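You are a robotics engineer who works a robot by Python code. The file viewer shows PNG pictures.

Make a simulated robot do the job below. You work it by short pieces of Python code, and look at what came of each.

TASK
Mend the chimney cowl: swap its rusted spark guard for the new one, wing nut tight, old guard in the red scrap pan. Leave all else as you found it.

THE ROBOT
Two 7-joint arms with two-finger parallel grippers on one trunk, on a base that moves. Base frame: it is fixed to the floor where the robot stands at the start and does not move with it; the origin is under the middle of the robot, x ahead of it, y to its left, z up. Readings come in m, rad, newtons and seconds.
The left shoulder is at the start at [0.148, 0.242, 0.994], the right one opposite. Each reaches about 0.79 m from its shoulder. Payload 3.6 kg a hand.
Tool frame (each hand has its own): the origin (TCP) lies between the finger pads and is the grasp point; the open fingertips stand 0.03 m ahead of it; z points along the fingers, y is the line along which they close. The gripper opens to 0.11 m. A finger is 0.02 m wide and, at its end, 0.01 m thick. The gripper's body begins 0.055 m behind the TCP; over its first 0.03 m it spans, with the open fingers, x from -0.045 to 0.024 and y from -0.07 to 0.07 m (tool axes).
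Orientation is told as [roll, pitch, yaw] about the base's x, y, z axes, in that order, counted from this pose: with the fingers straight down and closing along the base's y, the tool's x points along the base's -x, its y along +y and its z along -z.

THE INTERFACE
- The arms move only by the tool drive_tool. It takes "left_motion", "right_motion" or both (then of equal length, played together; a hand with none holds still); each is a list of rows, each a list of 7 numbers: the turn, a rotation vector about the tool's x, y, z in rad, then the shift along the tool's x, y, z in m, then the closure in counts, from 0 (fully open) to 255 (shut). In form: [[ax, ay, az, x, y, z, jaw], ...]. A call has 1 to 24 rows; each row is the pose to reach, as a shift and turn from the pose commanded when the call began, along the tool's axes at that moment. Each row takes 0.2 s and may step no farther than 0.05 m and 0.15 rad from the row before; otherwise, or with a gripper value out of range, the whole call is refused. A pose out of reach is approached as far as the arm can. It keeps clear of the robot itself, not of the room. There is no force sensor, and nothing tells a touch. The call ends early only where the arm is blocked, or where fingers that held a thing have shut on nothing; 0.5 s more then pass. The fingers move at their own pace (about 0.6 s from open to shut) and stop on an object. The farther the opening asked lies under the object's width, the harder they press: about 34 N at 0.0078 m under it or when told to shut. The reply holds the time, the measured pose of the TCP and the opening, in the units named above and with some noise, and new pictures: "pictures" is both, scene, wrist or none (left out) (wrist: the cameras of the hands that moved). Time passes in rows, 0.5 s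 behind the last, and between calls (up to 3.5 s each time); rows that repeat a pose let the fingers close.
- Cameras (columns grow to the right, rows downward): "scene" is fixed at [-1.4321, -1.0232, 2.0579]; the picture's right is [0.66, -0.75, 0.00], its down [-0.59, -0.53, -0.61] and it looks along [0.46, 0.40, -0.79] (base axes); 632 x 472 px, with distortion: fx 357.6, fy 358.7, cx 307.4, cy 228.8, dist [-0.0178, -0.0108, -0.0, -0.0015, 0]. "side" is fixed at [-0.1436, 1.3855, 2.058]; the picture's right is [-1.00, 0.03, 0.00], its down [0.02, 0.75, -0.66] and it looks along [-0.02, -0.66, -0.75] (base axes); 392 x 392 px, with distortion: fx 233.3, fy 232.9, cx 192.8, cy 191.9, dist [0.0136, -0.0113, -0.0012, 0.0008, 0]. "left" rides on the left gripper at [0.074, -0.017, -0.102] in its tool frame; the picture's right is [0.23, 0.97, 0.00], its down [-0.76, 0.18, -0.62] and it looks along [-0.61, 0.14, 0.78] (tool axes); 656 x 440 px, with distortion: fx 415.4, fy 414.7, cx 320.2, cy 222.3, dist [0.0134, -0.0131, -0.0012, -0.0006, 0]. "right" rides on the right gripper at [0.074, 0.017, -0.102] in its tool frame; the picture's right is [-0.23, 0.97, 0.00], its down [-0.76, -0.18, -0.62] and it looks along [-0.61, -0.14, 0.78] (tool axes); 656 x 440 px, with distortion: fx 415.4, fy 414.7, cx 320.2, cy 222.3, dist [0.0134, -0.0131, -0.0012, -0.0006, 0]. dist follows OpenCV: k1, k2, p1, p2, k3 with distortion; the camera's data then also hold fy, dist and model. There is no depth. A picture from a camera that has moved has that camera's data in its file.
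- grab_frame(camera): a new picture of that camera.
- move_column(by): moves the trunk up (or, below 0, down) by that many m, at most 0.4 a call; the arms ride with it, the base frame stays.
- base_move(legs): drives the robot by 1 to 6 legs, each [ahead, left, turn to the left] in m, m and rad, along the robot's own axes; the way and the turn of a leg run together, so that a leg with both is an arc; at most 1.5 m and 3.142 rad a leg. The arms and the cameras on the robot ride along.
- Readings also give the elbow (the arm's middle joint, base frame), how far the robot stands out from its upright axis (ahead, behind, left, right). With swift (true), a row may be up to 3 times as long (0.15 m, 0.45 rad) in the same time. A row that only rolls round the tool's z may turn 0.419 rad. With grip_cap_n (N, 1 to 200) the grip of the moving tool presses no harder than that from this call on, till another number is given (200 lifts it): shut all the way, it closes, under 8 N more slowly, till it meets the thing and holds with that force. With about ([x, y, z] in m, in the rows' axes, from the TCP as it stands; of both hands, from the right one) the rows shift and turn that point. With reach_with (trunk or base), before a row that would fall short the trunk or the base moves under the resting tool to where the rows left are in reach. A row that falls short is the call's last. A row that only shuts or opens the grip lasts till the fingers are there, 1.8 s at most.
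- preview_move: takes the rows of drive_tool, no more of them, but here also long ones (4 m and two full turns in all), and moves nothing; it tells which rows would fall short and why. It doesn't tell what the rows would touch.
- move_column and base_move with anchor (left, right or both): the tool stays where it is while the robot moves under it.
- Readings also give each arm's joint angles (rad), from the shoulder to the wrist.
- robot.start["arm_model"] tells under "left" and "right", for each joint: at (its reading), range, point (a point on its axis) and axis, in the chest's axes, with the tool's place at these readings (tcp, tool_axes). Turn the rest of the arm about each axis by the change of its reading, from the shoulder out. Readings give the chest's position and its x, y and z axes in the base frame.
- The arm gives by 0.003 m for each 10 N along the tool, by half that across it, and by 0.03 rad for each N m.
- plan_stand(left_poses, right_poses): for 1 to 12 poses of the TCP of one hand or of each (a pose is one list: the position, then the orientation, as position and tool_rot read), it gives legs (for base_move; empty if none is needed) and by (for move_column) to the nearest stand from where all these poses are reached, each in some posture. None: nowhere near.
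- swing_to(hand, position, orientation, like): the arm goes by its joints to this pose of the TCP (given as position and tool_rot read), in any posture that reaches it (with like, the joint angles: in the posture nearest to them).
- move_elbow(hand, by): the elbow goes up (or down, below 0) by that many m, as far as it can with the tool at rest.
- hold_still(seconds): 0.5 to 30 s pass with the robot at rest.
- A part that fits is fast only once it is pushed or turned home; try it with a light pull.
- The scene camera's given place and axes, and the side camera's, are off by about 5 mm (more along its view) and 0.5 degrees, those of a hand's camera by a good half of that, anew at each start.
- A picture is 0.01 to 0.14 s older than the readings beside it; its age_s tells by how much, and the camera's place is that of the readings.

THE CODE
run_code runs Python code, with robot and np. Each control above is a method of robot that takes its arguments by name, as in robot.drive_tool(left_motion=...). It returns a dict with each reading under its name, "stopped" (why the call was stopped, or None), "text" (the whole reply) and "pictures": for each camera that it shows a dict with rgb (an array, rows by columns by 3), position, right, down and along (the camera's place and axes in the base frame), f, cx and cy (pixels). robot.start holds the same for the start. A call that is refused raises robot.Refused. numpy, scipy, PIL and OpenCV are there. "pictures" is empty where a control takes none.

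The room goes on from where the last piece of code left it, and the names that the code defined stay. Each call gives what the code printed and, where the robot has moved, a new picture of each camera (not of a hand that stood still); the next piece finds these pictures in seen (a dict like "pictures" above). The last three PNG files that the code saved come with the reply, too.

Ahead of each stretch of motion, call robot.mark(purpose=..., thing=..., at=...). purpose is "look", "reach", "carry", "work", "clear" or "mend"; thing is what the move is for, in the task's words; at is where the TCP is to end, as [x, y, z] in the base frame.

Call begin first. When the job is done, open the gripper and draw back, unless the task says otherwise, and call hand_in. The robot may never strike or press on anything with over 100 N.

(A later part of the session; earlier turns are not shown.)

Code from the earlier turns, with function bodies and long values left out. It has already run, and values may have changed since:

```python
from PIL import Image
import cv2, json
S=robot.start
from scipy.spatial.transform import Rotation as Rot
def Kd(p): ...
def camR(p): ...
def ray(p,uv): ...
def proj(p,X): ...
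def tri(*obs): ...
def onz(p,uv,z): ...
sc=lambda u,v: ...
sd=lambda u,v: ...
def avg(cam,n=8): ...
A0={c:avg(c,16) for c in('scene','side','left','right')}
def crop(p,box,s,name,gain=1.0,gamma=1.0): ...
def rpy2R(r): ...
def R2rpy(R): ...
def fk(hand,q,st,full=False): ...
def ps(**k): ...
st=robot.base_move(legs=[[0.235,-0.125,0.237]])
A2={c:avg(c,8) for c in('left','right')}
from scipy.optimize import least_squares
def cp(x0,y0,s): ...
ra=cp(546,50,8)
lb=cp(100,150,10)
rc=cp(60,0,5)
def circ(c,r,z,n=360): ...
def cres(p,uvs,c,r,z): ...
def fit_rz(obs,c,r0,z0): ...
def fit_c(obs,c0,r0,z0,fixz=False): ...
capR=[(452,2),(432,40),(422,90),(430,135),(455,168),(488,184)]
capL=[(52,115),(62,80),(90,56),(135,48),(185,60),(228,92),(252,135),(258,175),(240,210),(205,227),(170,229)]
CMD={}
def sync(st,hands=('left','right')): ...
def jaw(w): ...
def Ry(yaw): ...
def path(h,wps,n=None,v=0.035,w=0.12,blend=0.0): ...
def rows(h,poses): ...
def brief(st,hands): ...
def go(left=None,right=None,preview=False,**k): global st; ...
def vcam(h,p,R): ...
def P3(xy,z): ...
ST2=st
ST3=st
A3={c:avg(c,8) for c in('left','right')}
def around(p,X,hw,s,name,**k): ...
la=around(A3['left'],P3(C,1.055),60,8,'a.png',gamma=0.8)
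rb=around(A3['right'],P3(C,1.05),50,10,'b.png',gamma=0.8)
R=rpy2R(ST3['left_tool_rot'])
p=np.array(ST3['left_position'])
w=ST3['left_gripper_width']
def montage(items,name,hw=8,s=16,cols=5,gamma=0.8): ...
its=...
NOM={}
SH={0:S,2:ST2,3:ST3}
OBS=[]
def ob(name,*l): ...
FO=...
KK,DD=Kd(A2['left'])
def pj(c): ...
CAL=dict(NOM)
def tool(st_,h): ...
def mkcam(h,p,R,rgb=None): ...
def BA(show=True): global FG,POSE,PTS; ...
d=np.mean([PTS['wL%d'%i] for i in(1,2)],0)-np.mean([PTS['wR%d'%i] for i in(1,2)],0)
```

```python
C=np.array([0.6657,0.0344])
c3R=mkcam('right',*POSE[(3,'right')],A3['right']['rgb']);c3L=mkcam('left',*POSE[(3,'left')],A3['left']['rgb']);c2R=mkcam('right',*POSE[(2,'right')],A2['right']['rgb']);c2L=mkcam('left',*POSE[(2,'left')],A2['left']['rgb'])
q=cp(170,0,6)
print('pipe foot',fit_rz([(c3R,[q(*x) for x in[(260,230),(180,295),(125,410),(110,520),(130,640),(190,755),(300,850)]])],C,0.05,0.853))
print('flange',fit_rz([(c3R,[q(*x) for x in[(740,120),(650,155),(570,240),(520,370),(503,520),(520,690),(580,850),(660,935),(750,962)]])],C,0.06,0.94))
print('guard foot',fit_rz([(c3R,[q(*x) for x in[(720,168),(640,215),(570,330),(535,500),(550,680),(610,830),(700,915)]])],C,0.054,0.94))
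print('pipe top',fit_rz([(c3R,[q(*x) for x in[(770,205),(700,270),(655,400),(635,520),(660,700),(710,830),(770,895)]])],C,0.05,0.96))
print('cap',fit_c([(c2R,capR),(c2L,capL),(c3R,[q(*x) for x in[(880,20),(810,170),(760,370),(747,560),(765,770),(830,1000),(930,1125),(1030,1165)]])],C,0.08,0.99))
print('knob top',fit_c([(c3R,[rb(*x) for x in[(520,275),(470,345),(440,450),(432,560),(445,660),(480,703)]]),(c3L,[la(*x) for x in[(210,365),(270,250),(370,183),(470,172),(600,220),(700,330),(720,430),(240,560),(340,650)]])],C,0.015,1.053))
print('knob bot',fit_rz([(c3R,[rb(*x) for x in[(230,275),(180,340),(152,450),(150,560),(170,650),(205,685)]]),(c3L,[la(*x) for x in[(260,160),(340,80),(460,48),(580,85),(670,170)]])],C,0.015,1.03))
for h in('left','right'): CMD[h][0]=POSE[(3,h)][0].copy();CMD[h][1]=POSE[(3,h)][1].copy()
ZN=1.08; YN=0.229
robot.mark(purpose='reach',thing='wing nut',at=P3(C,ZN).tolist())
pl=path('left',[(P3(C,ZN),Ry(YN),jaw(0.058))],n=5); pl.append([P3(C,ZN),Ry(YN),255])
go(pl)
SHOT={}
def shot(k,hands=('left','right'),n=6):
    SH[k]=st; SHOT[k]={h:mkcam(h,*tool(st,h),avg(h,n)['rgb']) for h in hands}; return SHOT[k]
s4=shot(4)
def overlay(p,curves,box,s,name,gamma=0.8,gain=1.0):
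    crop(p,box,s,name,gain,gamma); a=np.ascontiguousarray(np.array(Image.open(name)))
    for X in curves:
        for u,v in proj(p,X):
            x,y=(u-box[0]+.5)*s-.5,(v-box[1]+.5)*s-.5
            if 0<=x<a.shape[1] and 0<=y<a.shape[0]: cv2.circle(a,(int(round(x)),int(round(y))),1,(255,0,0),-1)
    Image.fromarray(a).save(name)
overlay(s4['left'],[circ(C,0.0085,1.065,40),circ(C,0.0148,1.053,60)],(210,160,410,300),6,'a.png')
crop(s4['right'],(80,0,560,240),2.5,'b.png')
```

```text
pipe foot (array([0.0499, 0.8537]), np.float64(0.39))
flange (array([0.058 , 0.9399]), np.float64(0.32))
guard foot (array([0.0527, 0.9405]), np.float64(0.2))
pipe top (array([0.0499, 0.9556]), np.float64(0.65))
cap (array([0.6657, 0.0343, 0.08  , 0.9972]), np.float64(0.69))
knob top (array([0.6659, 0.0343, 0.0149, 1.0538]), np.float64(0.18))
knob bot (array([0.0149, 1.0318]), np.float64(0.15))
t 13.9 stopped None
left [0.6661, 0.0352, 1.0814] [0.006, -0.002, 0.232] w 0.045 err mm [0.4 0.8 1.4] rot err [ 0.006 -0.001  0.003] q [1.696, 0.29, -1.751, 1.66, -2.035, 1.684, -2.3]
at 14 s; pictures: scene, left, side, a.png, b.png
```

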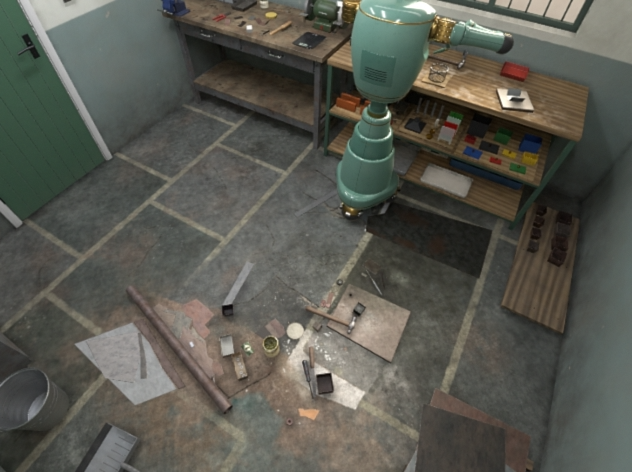

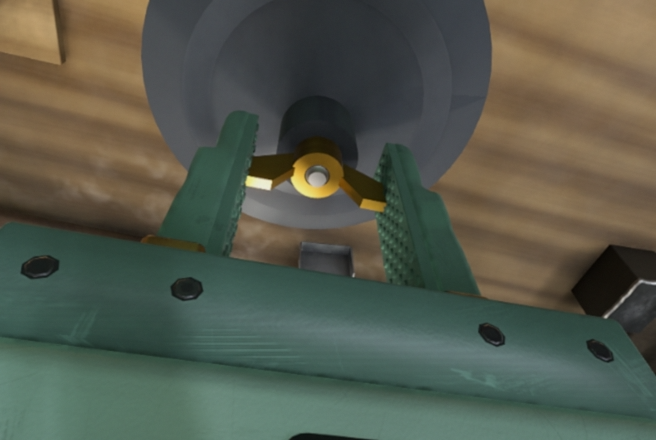

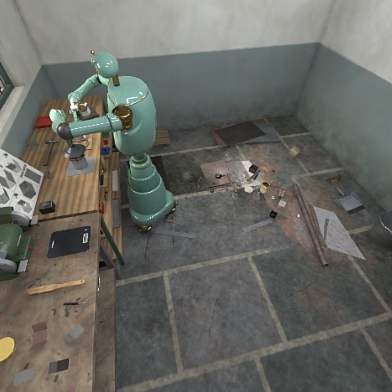

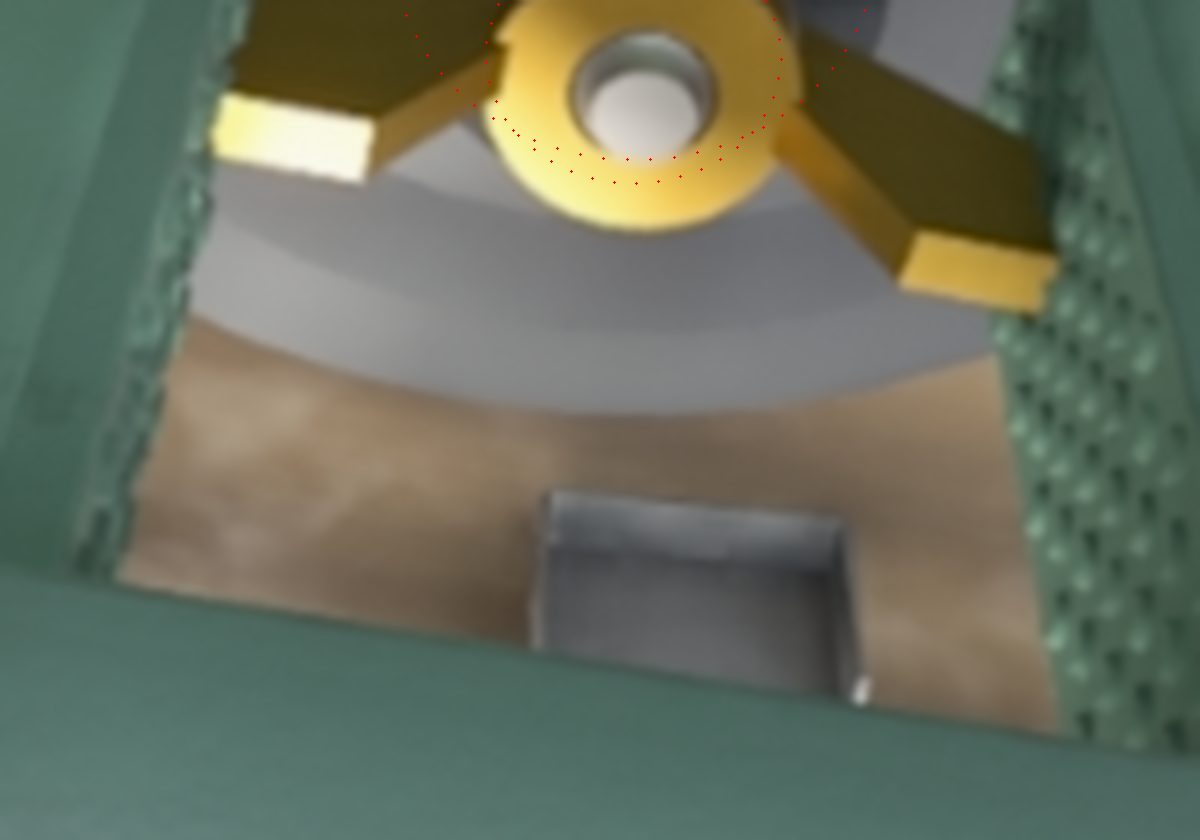

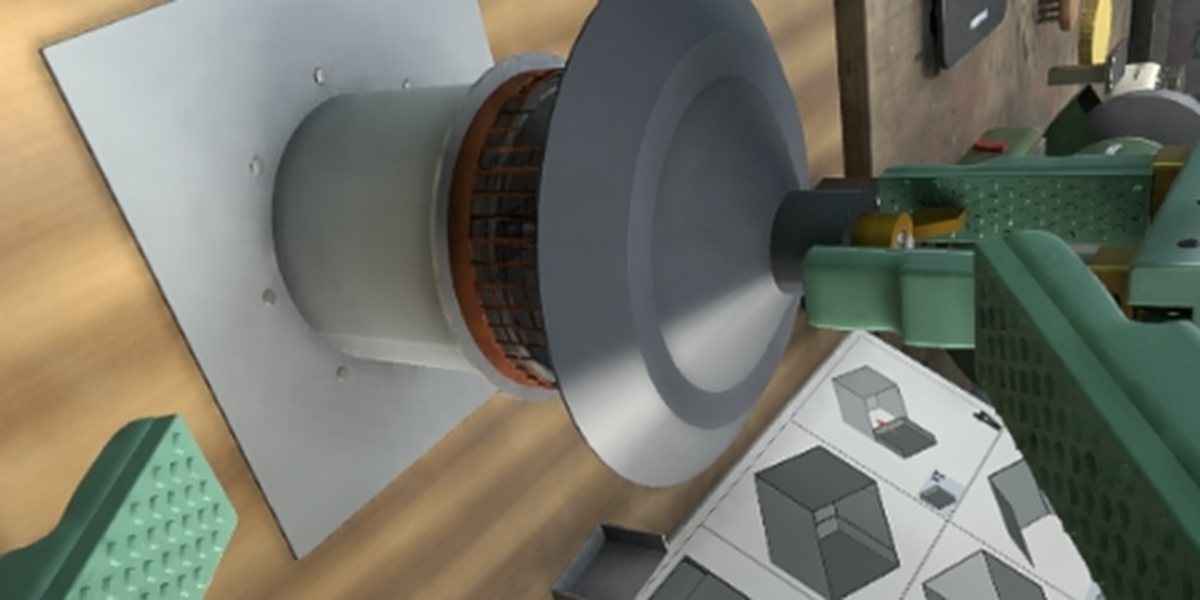

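```python
def gray(p): return cv2.cvtColor(np.asarray(p['rgb'],np.float32),cv2.COLOR_RGB2GRAY)
def track(pa,pb,uv,hw=8,sr=12,uvb=None):
    a,b=gray(pa),gray(pb);uvb=uv if uvb is None else uvb
    T=cv2.getRectSubPix(a,(2*hw+1,2*hw+1),(float(uv[0]),float(uv[1])));W=cv2.getRectSubPix(b,(2*(hw+sr)+1,)*2,(float(uvb[0]),float(uvb[1])))
    m=cv2.matchTemplate(W,T,cv2.TM_CCOEFF_NORMED);j,i=np.unravel_index(m.argmax(),m.shape)
    def sub(l,c,r): return 0.5*(l-r)/(l-2*c+r)
    dx=sub(*m[j,i-1:i+2]) if 0<i<2*sr else 0;dy=sub(*m[j-1:j+2,i]) if 0<j<2*sr else 0
    return np.array([i-sr+dx,j-sr+dy,m.max()]).round(2)
CHK={'NR':(96,19),'FR':(199,222),'knob':(392,108),'caprim':(335,192),'poster':(410,210),'tray':(325,228)}
def chk(pa,pb): print({k:track(pa,pb,uv).tolist() for k,uv in CHK.items()})
chk(c3R,s4['right'])
def fing(st_,h):
    p,R=tool(st_,h);w=st_[h+'_gripper_width']+0.0014;out=[]
    for s_ in(-1,1):
        out+=[p+R@np.array([x,s_*w/2,z]) for x in(-.01,.01) for z in np.arange(0.03,-0.04,-0.002)]+[p+R@np.array([x,s_*w/2,0.03]) for x in np.arange(-.01,.01,.002)]
    return np.array(out)
overlay(s4['right'],[fing(st,'left'),circ(C,0.009,1.065,40),circ(C,0.0149,1.0538,60)],(380,50,540,150),8,'a.png')
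overlay(s4['left'],[fing(st,'left'),circ(C,0.009,1.065,40),circ(C,0.0149,1.0538,60),circ(C,0.08,0.9972,360)],(130,60,500,290),3.5,'b.png')
overlay(c3L,[fing(ST3,'left'),circ(C,0.009,1.065,40),circ(C,0.0149,1.0538,60),circ(C,0.08,0.9972,360)],(130,0,500,230),3.5,'c.png')
print(st['text']); print(seen['left']['position'],s4['left']['position'],seen['left']['along'],s4['left']['along']); print(fk('left',st['left_joint angles'],st)[0],fk('left',ST3['left_joint angles'],ST3)[0])
```

```text
{'NR': [0.18, 0.41, 0.93], 'FR': [0.07, 0.17, 0.98], 'knob': [-0.03, 0.25, 1.0], 'caprim': [0.99, 0.81, 0.99], 'poster': [0.22, 0.45, 0.9], 'tray': [0.38, 0.32, 1.0]}
time: 13.9
left_position: [0.6661, 0.0352, 1.0814]
left_tool_rot: [0.006, -0.002, 0.232]
left_gripper_width: 0.045
left_joint angles: [1.696, 0.29, -1.751, 1.66, -2.035, 1.684, -2.3]
left_elbow: [0.5158, 0.283, 1.3166]
right_position: [0.6552, -0.1725, 1.1008]
right_tool_rot: [0.998, 0.0, 0.249]
right_gripper_width: 0.1103
right_joint angles: [1.265, 1.208, -1.466, 2.058, -1.15, 0.916, -2.974]
right_elbow: [0.5424, -0.5656, 1.2533]
left joints allow a turn about the tool's z of: [0.698, -5.76]
trunk travel left (down, up): [-0.416, 0.348]
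robot x, y, heading: [0.2484, -0.094, 0.244]
stands out: [0.494, 0.314, 0.359, 0.597]
chest position: [0.2706, -0.0964, 1.3034]
chest axes: [[0.9689, 0.2397, -0.0615], [-0.2398, 0.9708, 0.0052], [0.0609, 0.0098, 0.9981]]
[ 0.5962 -0.0024  1.182 ] [0.5976 0.002  1.1888] [ 0.5577  0.2835 -0.7801] [ 0.5571  0.2799 -0.7819]
[0.665  0.0351 1.0804] [0.666  0.0359 1.1307]
at 14 s; pictures: a.png, b.png, c.png
```

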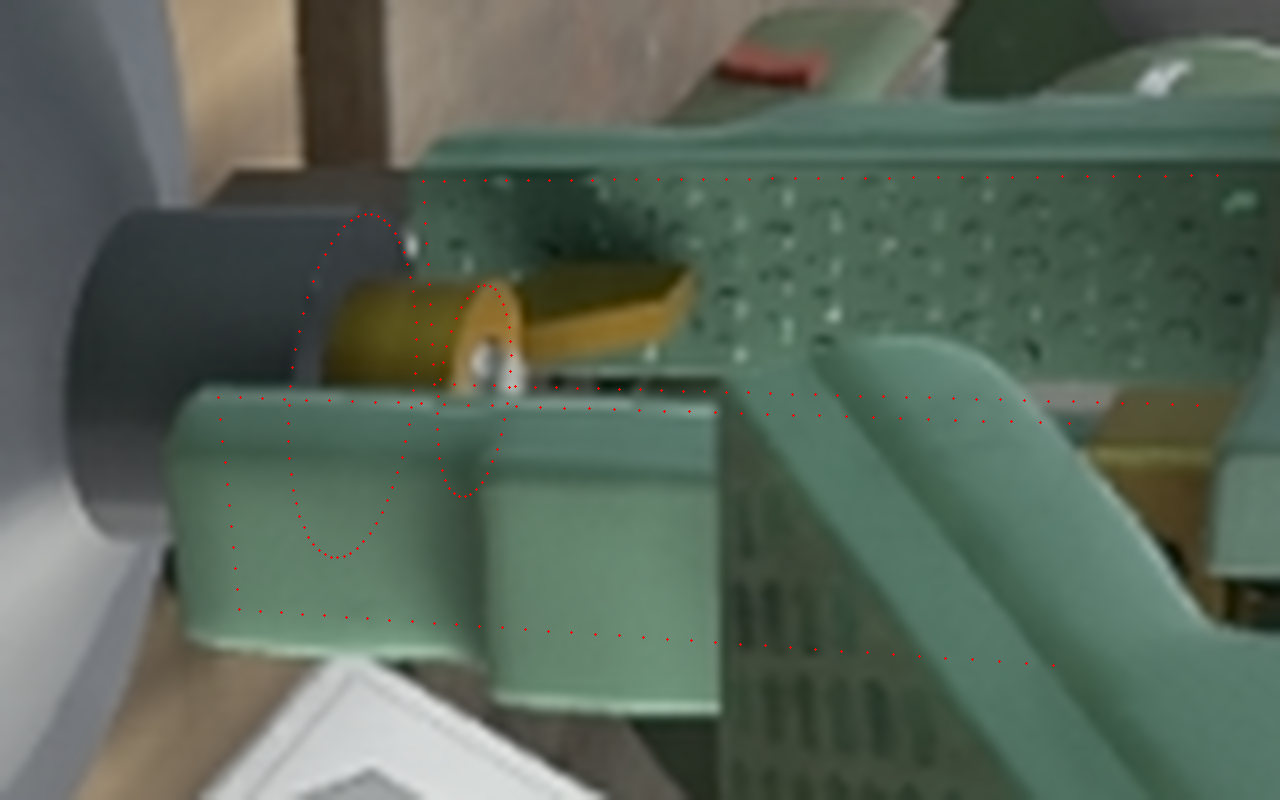

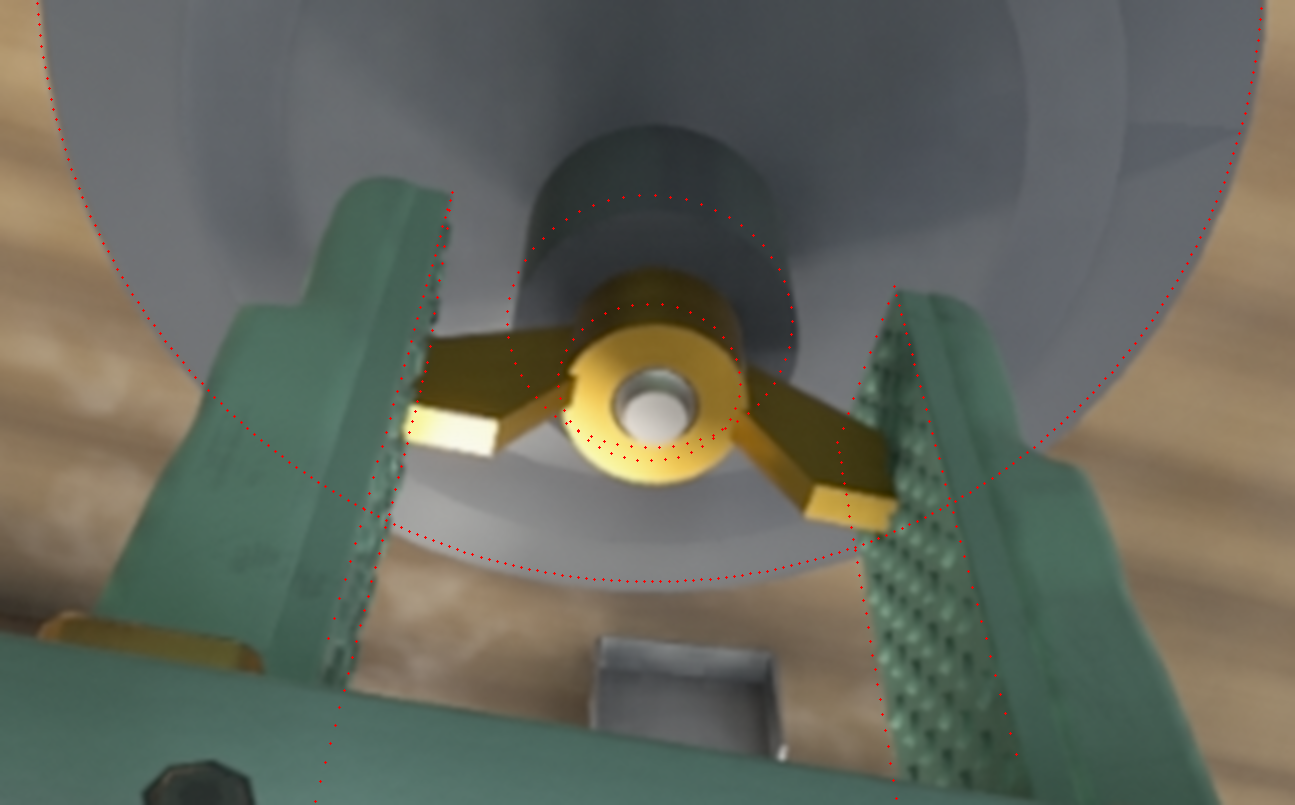

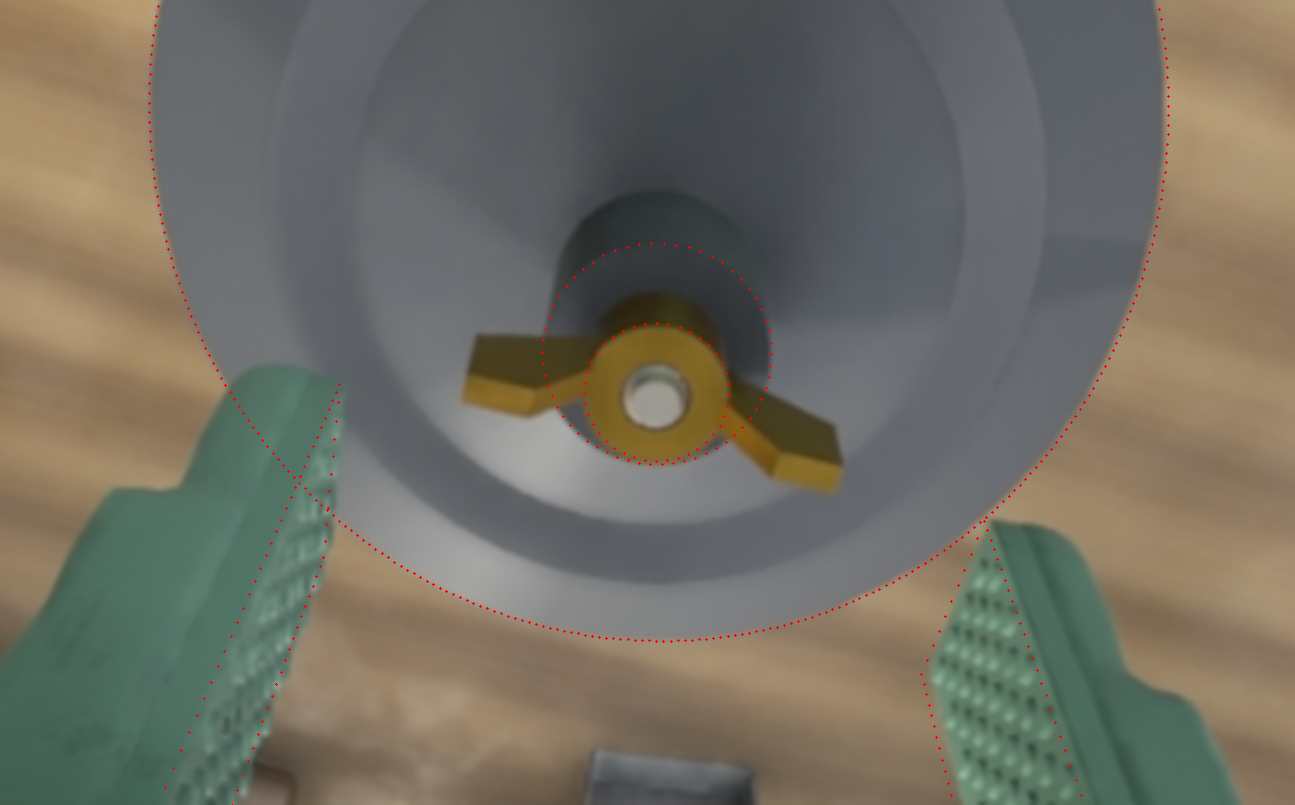

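```python
tc={h:mkcam(h,np.zeros(3),np.eye(3)) for h in('left','right')}
for z in(0.0135,0.0145,0.0155): print(onz(tc['left'],(317.0,175.0),z))
OFF=np.array([-0.001,0.0,0]) # nut axis in the tool frame
AX=(CMD['left'][0]+CMD['left'][1]@OFF)[:2]
def nutpose(yaw,z,j=255): R=Ry(yaw); return [P3(AX,z)-R@OFF,R,j]
def turn(y0,y1,z0,z1,n,j=255): return [nutpose(y0+(y1-y0)*i/n,z0+(z1-z0)*i/n,j) for i in range(1,n+1)]
robot.mark(purpose='work',thing='wing nut',at=P3(C,ZN+0.005).tolist())
go(turn(YN,YN+0.36,ZN,ZN+0.0002,3))
s5=shot(5);chk(s4['right'],s5['right']);print(track(s4['left'],s5['left'],(317,175),20),track(s4['left'],s5['left'],(366,198),12))
crop(s5['right'],(80,0,560,240),2.5,'b.png')
```

```text
[ 0.0004 -0.0001  0.0135]
[-0.0002  0.0001  0.0145]
[-0.0008  0.0002  0.0155]
t 14.9 stopped None
left [0.6662, 0.0351, 1.0815] [0.004, -0.004, 0.586] w 0.045 err mm [0.4 1.  1.3] rot err [ 0.006 -0.001 -0.003] q [1.651, 0.298, -1.696, 1.66, -2.1, 1.744, -1.972]
{'NR': [1.04, -0.15, 0.98], 'FR': [0.78, -0.01, 0.96], 'knob': [0.71, 0.1, 0.99], 'caprim': [-0.25, -0.76, 0.99], 'poster': [-0.07, -0.38, 0.9], 'tray': [0.06, -0.16, 1.0]}
[  8.31 -10.99   0.75] [0.23 0.06 0.88]
at 15 s; pictures: scene, left, side, b.png
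```

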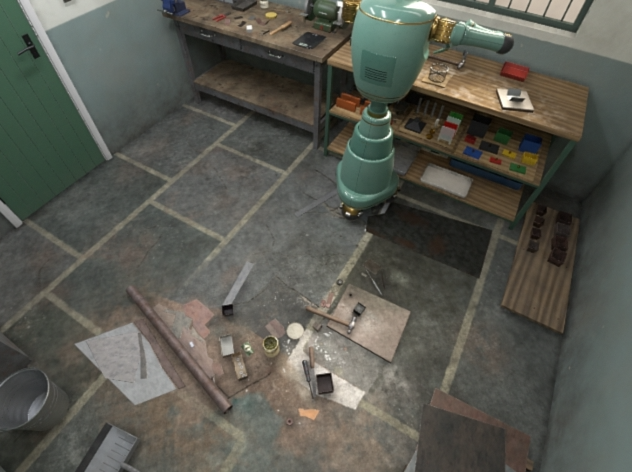

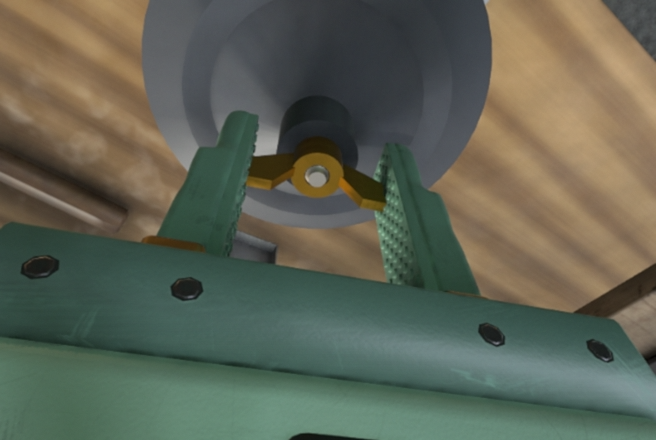

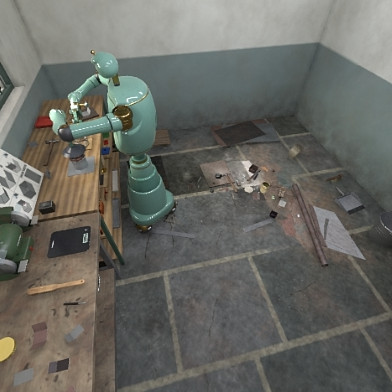

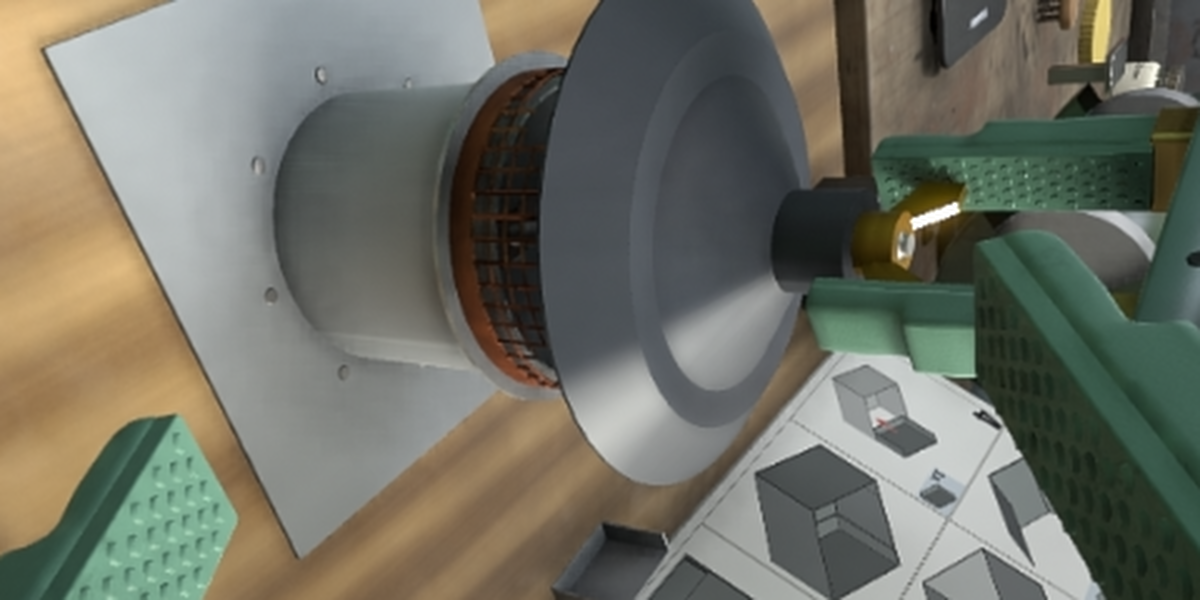

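```python
OFF=np.array([-0.0005,0,0]);AX=np.array([0.6662,0.0342])
go(turn(YN+0.36,YN+1.9,ZN+0.0002,ZN+0.0002,6))
s6=shot(6);chk(s4['right'],s6['right'])
def pair(ps_,box,s,name,gamma=0.8,vert=False):
    ims=[]
    for p in ps_: crop(p,box,s,'t.bmp',1.0,gamma);ims.append(np.array(Image.open('t.bmp')))
    Image.fromarray((np.vstack if vert else np.hstack)(ims)).save(name)
pair([c3R,s6['right']],(385,55,485,140),7,'a.png');pair([s4['left'],s6['left']],(270,90,370,215),6,'b.png')
```

```text
t 16.6 stopped None
left [0.6667, 0.0333, 1.0802] [0.004, -0.001, 2.134] w 0.045 err mm [ 0.2 -0.5  0. ] rot err [-0.001  0.004  0.005] q [1.508, 0.3, -1.517, 1.651, -2.316, 1.944, -0.538]
{'NR': [0.43, -0.11, 0.93], 'FR': [0.0, -0.5, 0.95], 'knob': [0.12, -0.35, 0.99], 'caprim': [0.45, -0.22, 0.99], 'poster': [-0.02, -0.11, 0.97], 'tray': [0.05, 0.03, 1.0]}
at 17 s; pictures: scene, left, side, a.png, b.png
```

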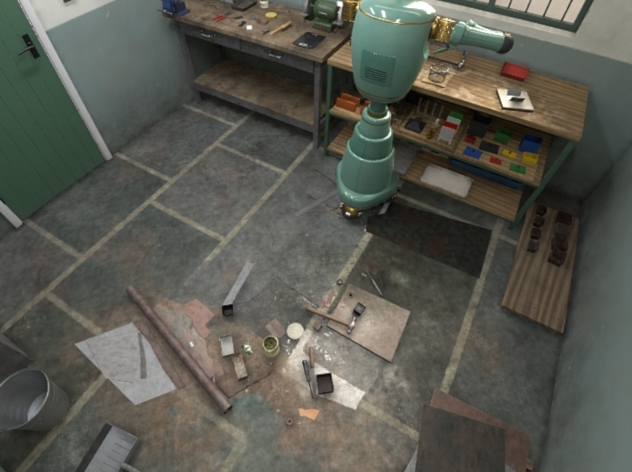

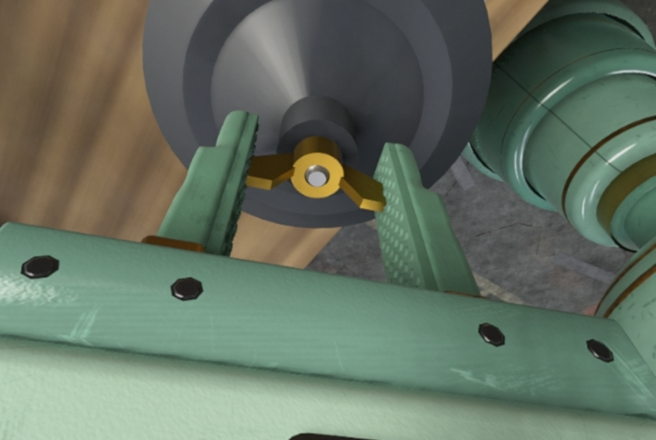

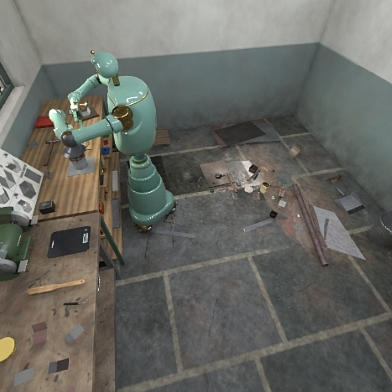

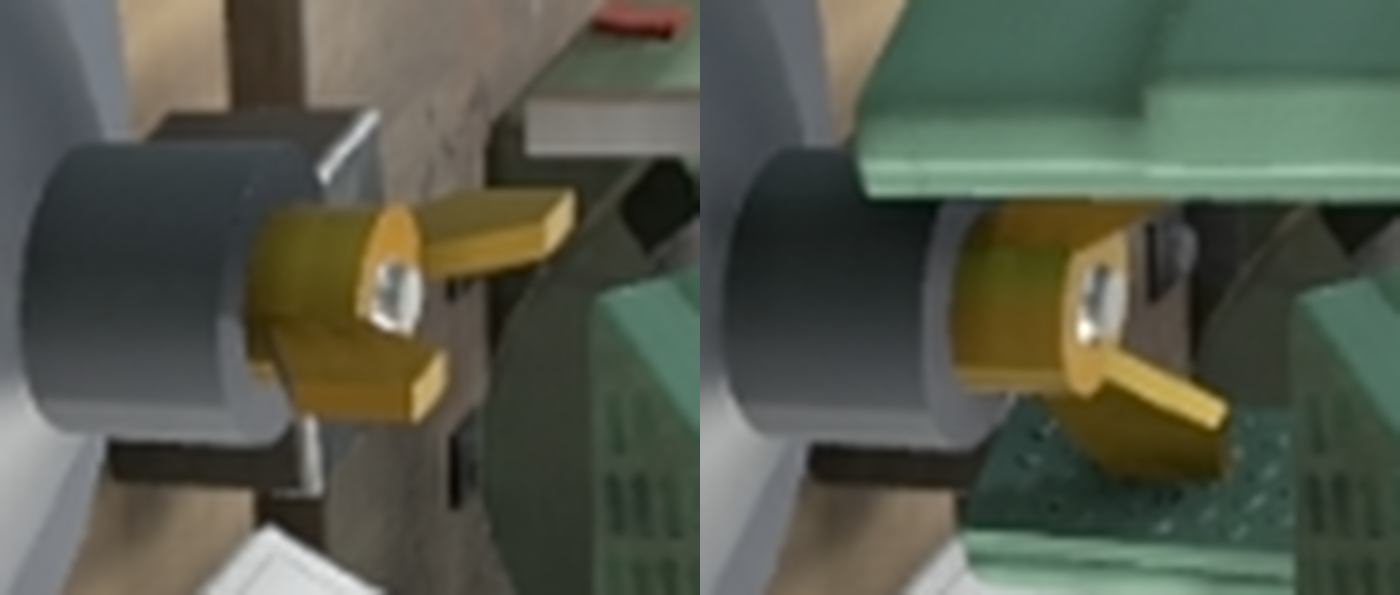

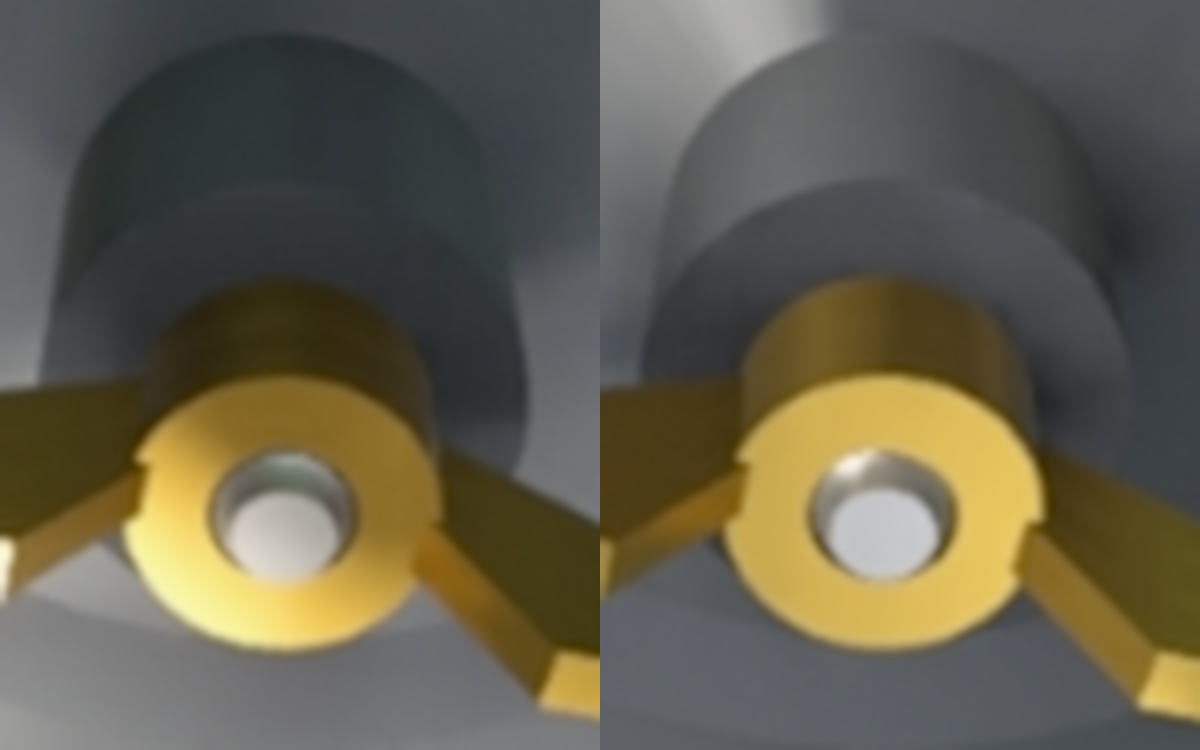

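```python
print(st['text'])
def rollrows(tot,n,j=255): return [[0,0,-tot*i/n,0,0,0,j] for i in range(1,n+1)]
print(robot.preview_move(left_motion=rollrows(4.4,22))['text'])
print(robot.preview_move(left_motion=rollrows(-3.6,24))['text'])
```

```text
time: 16.6
left_position: [0.6667, 0.0333, 1.0802]
left_tool_rot: [0.004, -0.001, 2.134]
left_gripper_width: 0.045
left_joint angles: [1.508, 0.3, -1.517, 1.651, -2.316, 1.944, -0.538]
left_elbow: [0.5136, 0.2852, 1.2634]
right_position: [0.6546, -0.1739, 1.1007]
right_tool_rot: [0.998, 0.0, 0.247]
right_gripper_width: 0.1103
right_joint angles: [1.264, 1.208, -1.466, 2.056, -1.148, 0.916, -2.976]
right_elbow: [0.541, -0.5621, 1.255]
left joints allow a turn about the tool's z of: [2.618, -3.84]
trunk travel left (down, up): [-0.416, 0.348]
robot x, y, heading: [0.2483, -0.094, 0.244]
stands out: [0.499, 0.314, 0.357, 0.597]
chest position: [0.2699, -0.0972, 1.3033]
chest axes: [[0.969, 0.2396, -0.0609], [-0.2397, 0.9708, 0.0052], [0.0604, 0.0095, 0.9981]]
left hand would fall short: row 20, 21, 22 (row 20: joint 5, 7 at its end (1 is at the shoulder); short by 0.002 m and 0.105 rad; another posture of the arm reaches the last pose; with reach_with the robot looks for a place from which the rows are in reach)
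left hand would fall short: row 19, 20, 21, 22, 23, 24 (row 19: joint 7 at its end (1 is at the shoulder); short by 0.001 m and 0.14 rad; another posture of the arm reaches the last pose; with reach_with the robot looks for a place from which the rows are in reach)
at 17 s; pictures: scene, side
```

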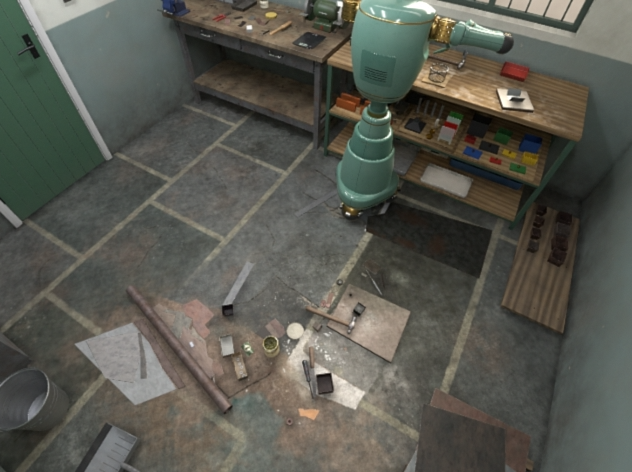

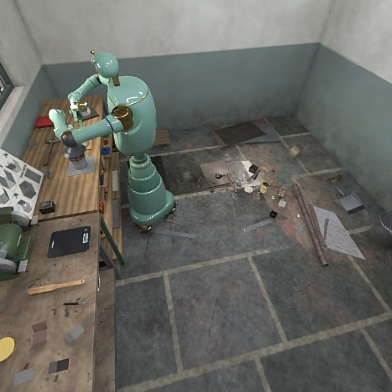

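```python
YHI=5.87;YLO=YHI-2*np.pi
go(turn(YN+1.9,YHI,ZN+0.0002,ZN+0.0009,12))
s7=shot(7);chk(s4['right'],s7['right']);print(st['left_elbow'])
pair([c3R,s7['right']],(385,55,485,140),7,'a.png');pair([s4['left'],s7['left']],(270,90,370,215),6,'b.png')
```

```text
t 19.5 stopped None
left [0.6647, 0.0349, 1.0816] [0.003, 0.002, -0.411] w 0.045 err mm [-1.   0.5  0.7] rot err [0.004 0.001 0.002] q [1.3, 0.265, -1.253, 1.656, -2.705, 2.279, 2.962]
{'NR': [0.86, 0.78, 0.95], 'FR': [0.3, -0.38, 0.96], 'knob': [-0.06, 0.23, 1.0], 'caprim': [-0.09, 0.04, 1.0], 'poster': [-0.08, -0.04, 0.98], 'tray': [-0.02, -0.17, 1.0]}
[0.5049, 0.2738, 1.2071]
at 19 s; pictures: scene, left, side, a.png, b.png
```

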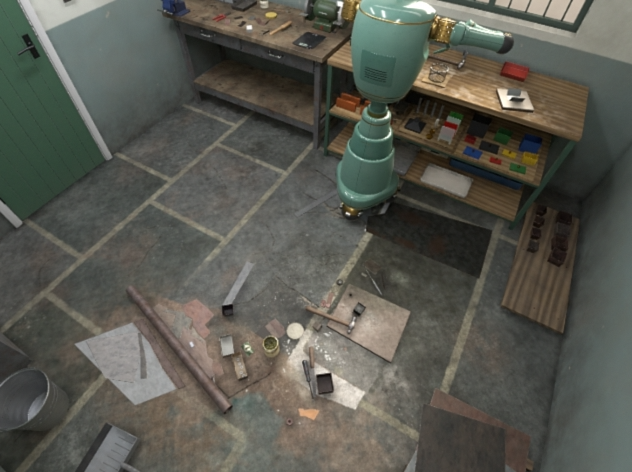

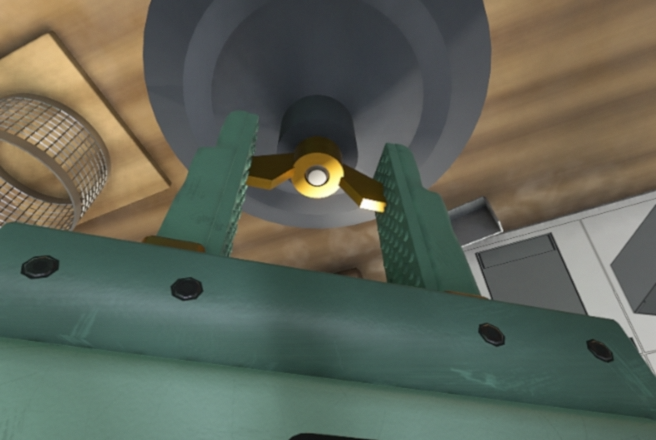

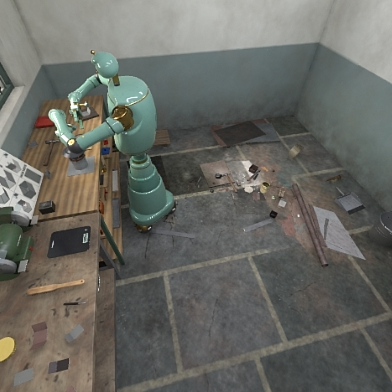

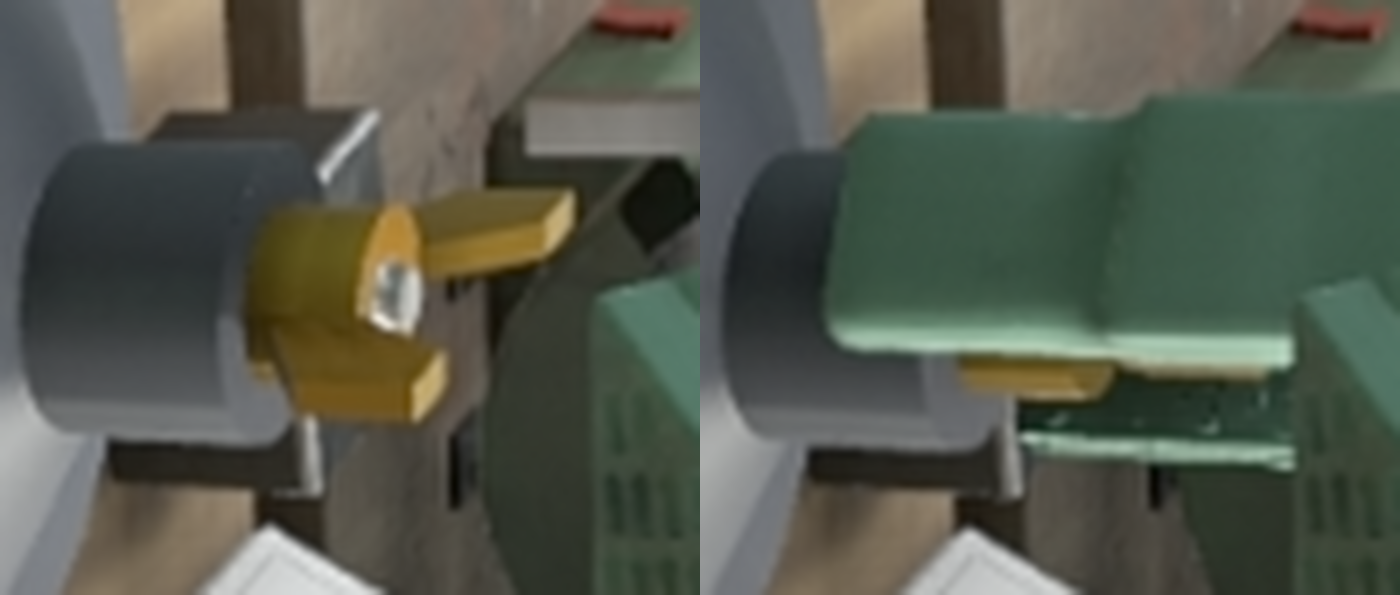

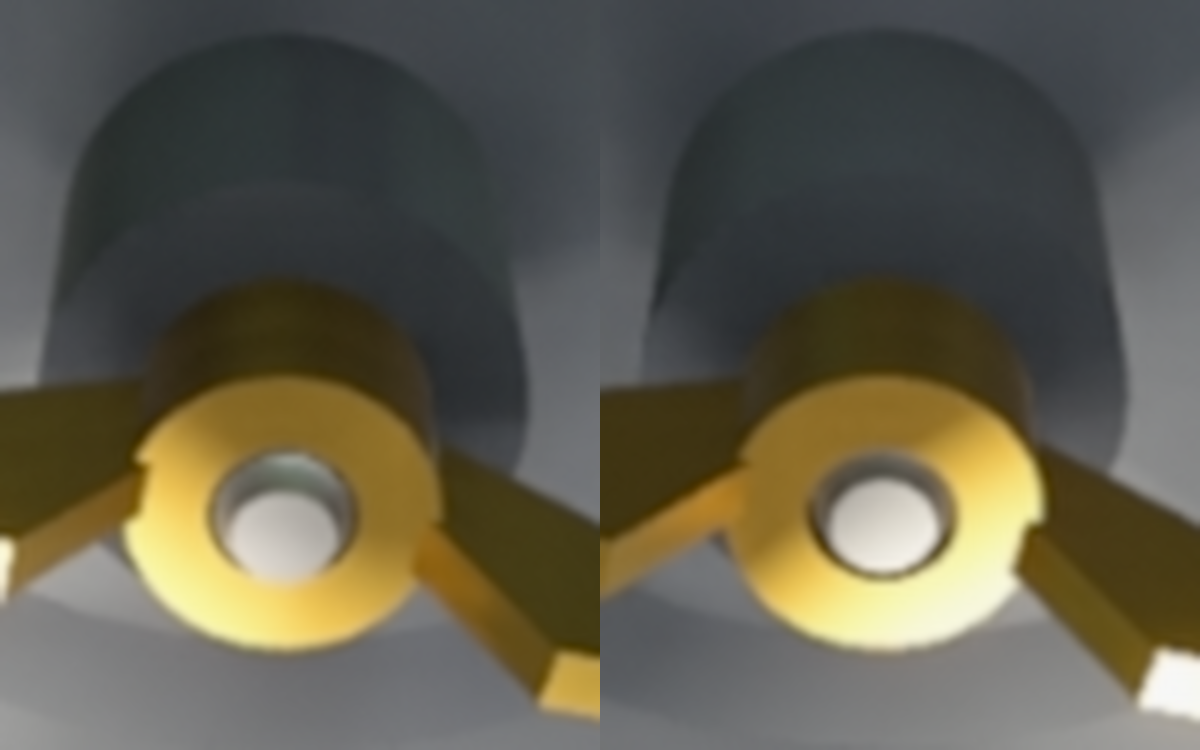

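```python
go(turn(YHI,YHI,ZN+0.0009,ZN+0.0039,2))
s8=shot(8);chk(s7['right'],s8['right'])
pair([s7['left'],s8['left']],(270,90,370,215),6,'b.png')
```

```text
t 20.2 stopped None
left [0.6647, 0.0348, 1.0816] [0.001, 0.003, -0.409] w 0.045 err mm [-1.   0.4 -2.3] rot err [0.002 0.002 0.004] q [1.3, 0.265, -1.253, 1.66, -2.707, 2.281, 2.965]
{'NR': [-0.19, -0.43, 0.93], 'FR': [-0.01, -0.11, 1.0], 'knob': [0.11, -1.07, 1.0], 'caprim': [1.08, -0.19, 0.99], 'poster': [0.2, -0.05, 0.93], 'tray': [0.16, 0.03, 1.0]}
at 20 s; pictures: scene, side, b.png
```

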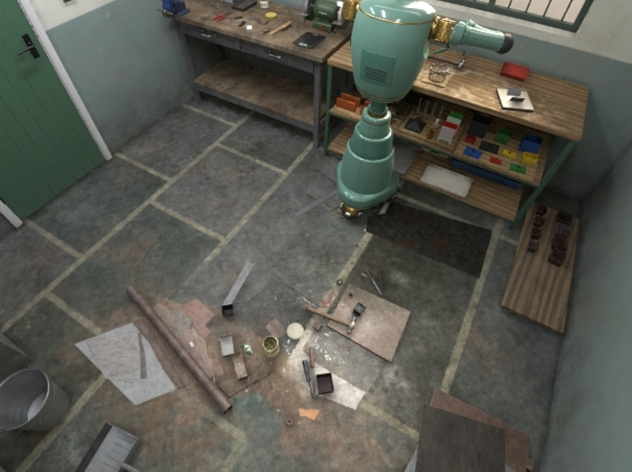

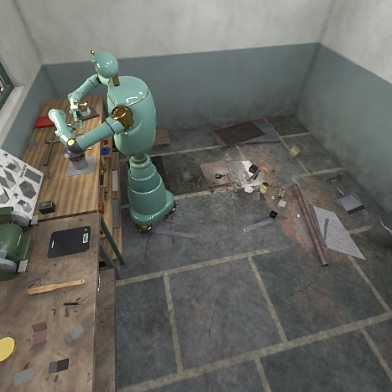

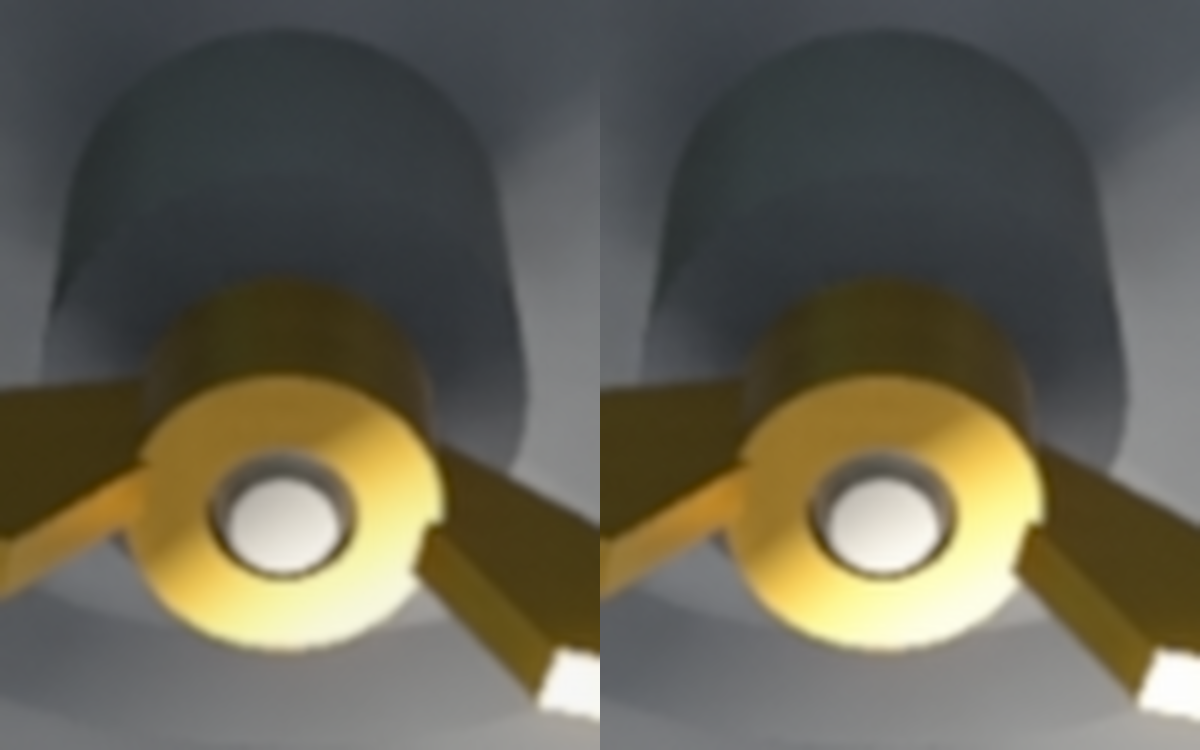

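```python
JO=jaw(0.062); z=ZN+0.0013
pl=[nutpose(YHI,z),nutpose(YHI,z,JO)]+turn(YHI,YLO,z,z,17,JO)
go(pl,preview=True)
go(pl)
s9=shot(9);chk(s4['right'],s9['right'])
pair([s7['left'],s9['left']],(220,90,420,235),3.5,'b.png')
```

```text
left hand would fall short: row 11, 12, 13, 14, 15, 16, 17, 18, 19 (row 11: joint 5, 7 at its end (1 is at the shoulder); short by 0.001 m and 2.793 rad; another posture of the arm reaches the last pose; with reach_with the robot looks for a place from which the rows are in reach)
t 24.7 stopped None
left [0.6645, 0.0344, 1.0818] [0.0, -0.004, -0.415] w 0.0621 err mm [-1.2 -0.   0.5] rot err [-0.002 -0.004 -0.002] q [1.857, 0.253, -1.946, 1.665, -1.798, 1.463, -2.882]
{'NR': [0.49, -0.11, 0.93], 'FR': [0.27, -0.38, 0.96], 'knob': [-0.04, 0.17, 0.99], 'caprim': [0.39, -0.15, 1.0], 'poster': [-0.02, -0.11, 0.98], 'tray': [0.1, 0.06, 1.0]}
at 25 s; pictures: scene, left, side, b.png
```

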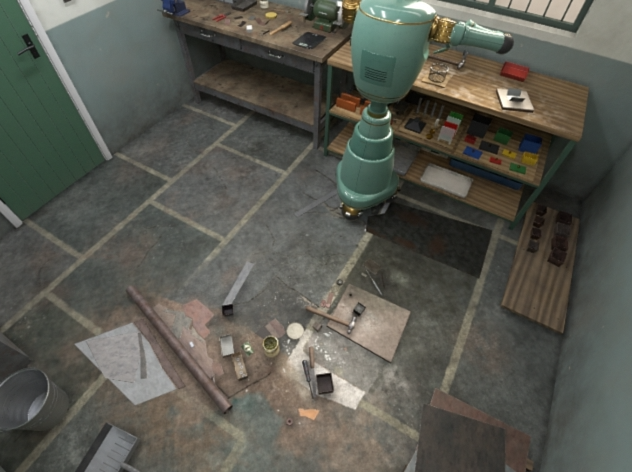

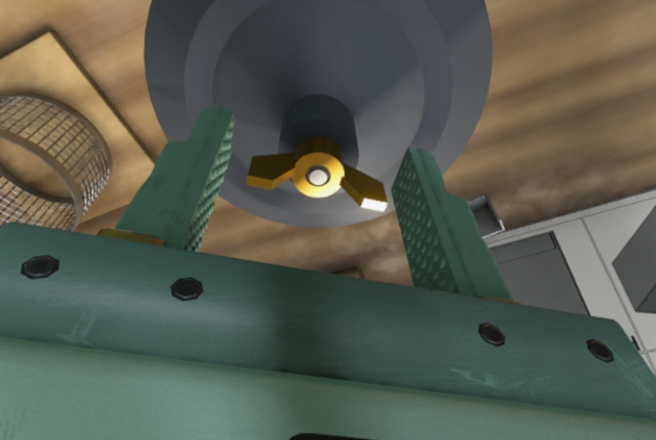

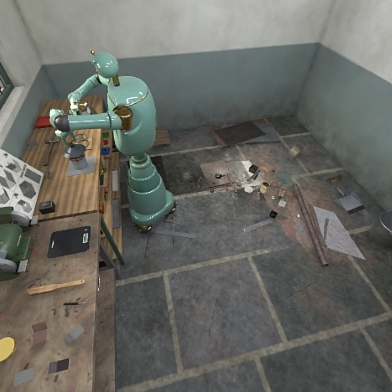

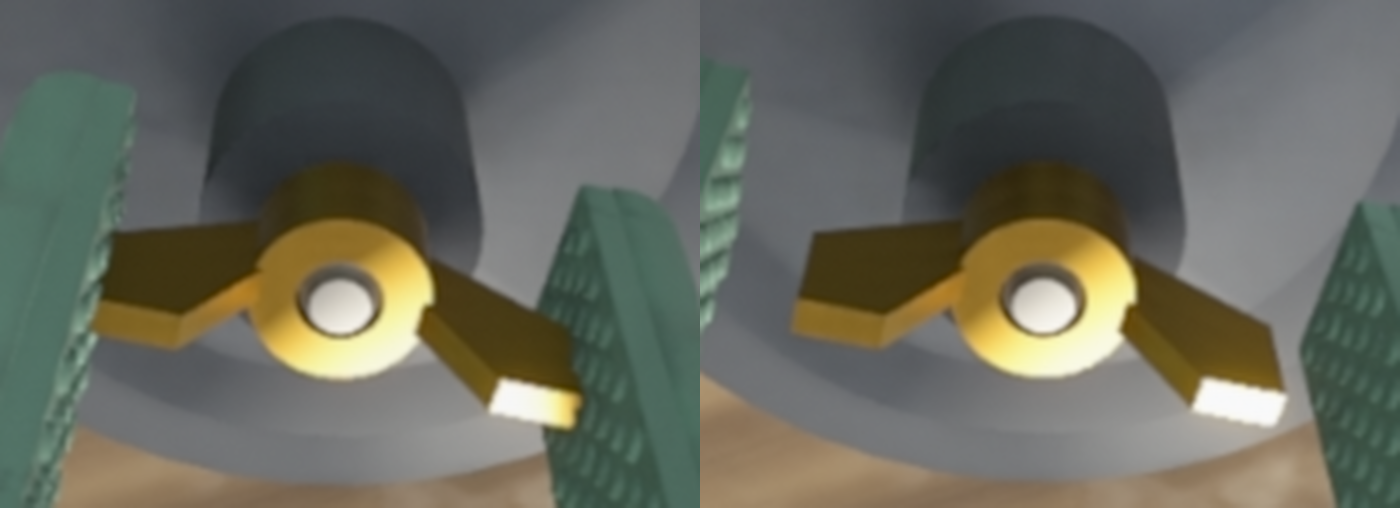

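```python
pl=[nutpose(YLO,z)]+turn(YLO,YHI,z,z+0.0013,18)+[nutpose(YHI,z+0.0038)]
go(pl)
s10=shot(10);chk(s4['right'],s10['right'])
pair([s7['left'],s10['left']],(270,90,370,215),6,'b.png')
```

```text
t 29.3 stopped None
left [0.6664, 0.0345, 1.0833] [0.002, 0.001, -0.409] w 0.045 err mm [ 0.7  0.1 -1.8] rot err [0.002 0.    0.004] q [1.319, 0.271, -1.271, 1.662, -2.676, 2.262, 2.986]
{'NR': [0.33, -0.22, 0.95], 'FR': [0.03, -0.61, 0.96], 'knob': [-0.03, -0.66, 1.0], 'caprim': [1.03, -0.22, 0.99], 'poster': [-0.0, -0.07, 0.98], 'tray': [-0.11, -0.23, 1.0]}
at 29 s; pictures: scene, left, side, b.png
```

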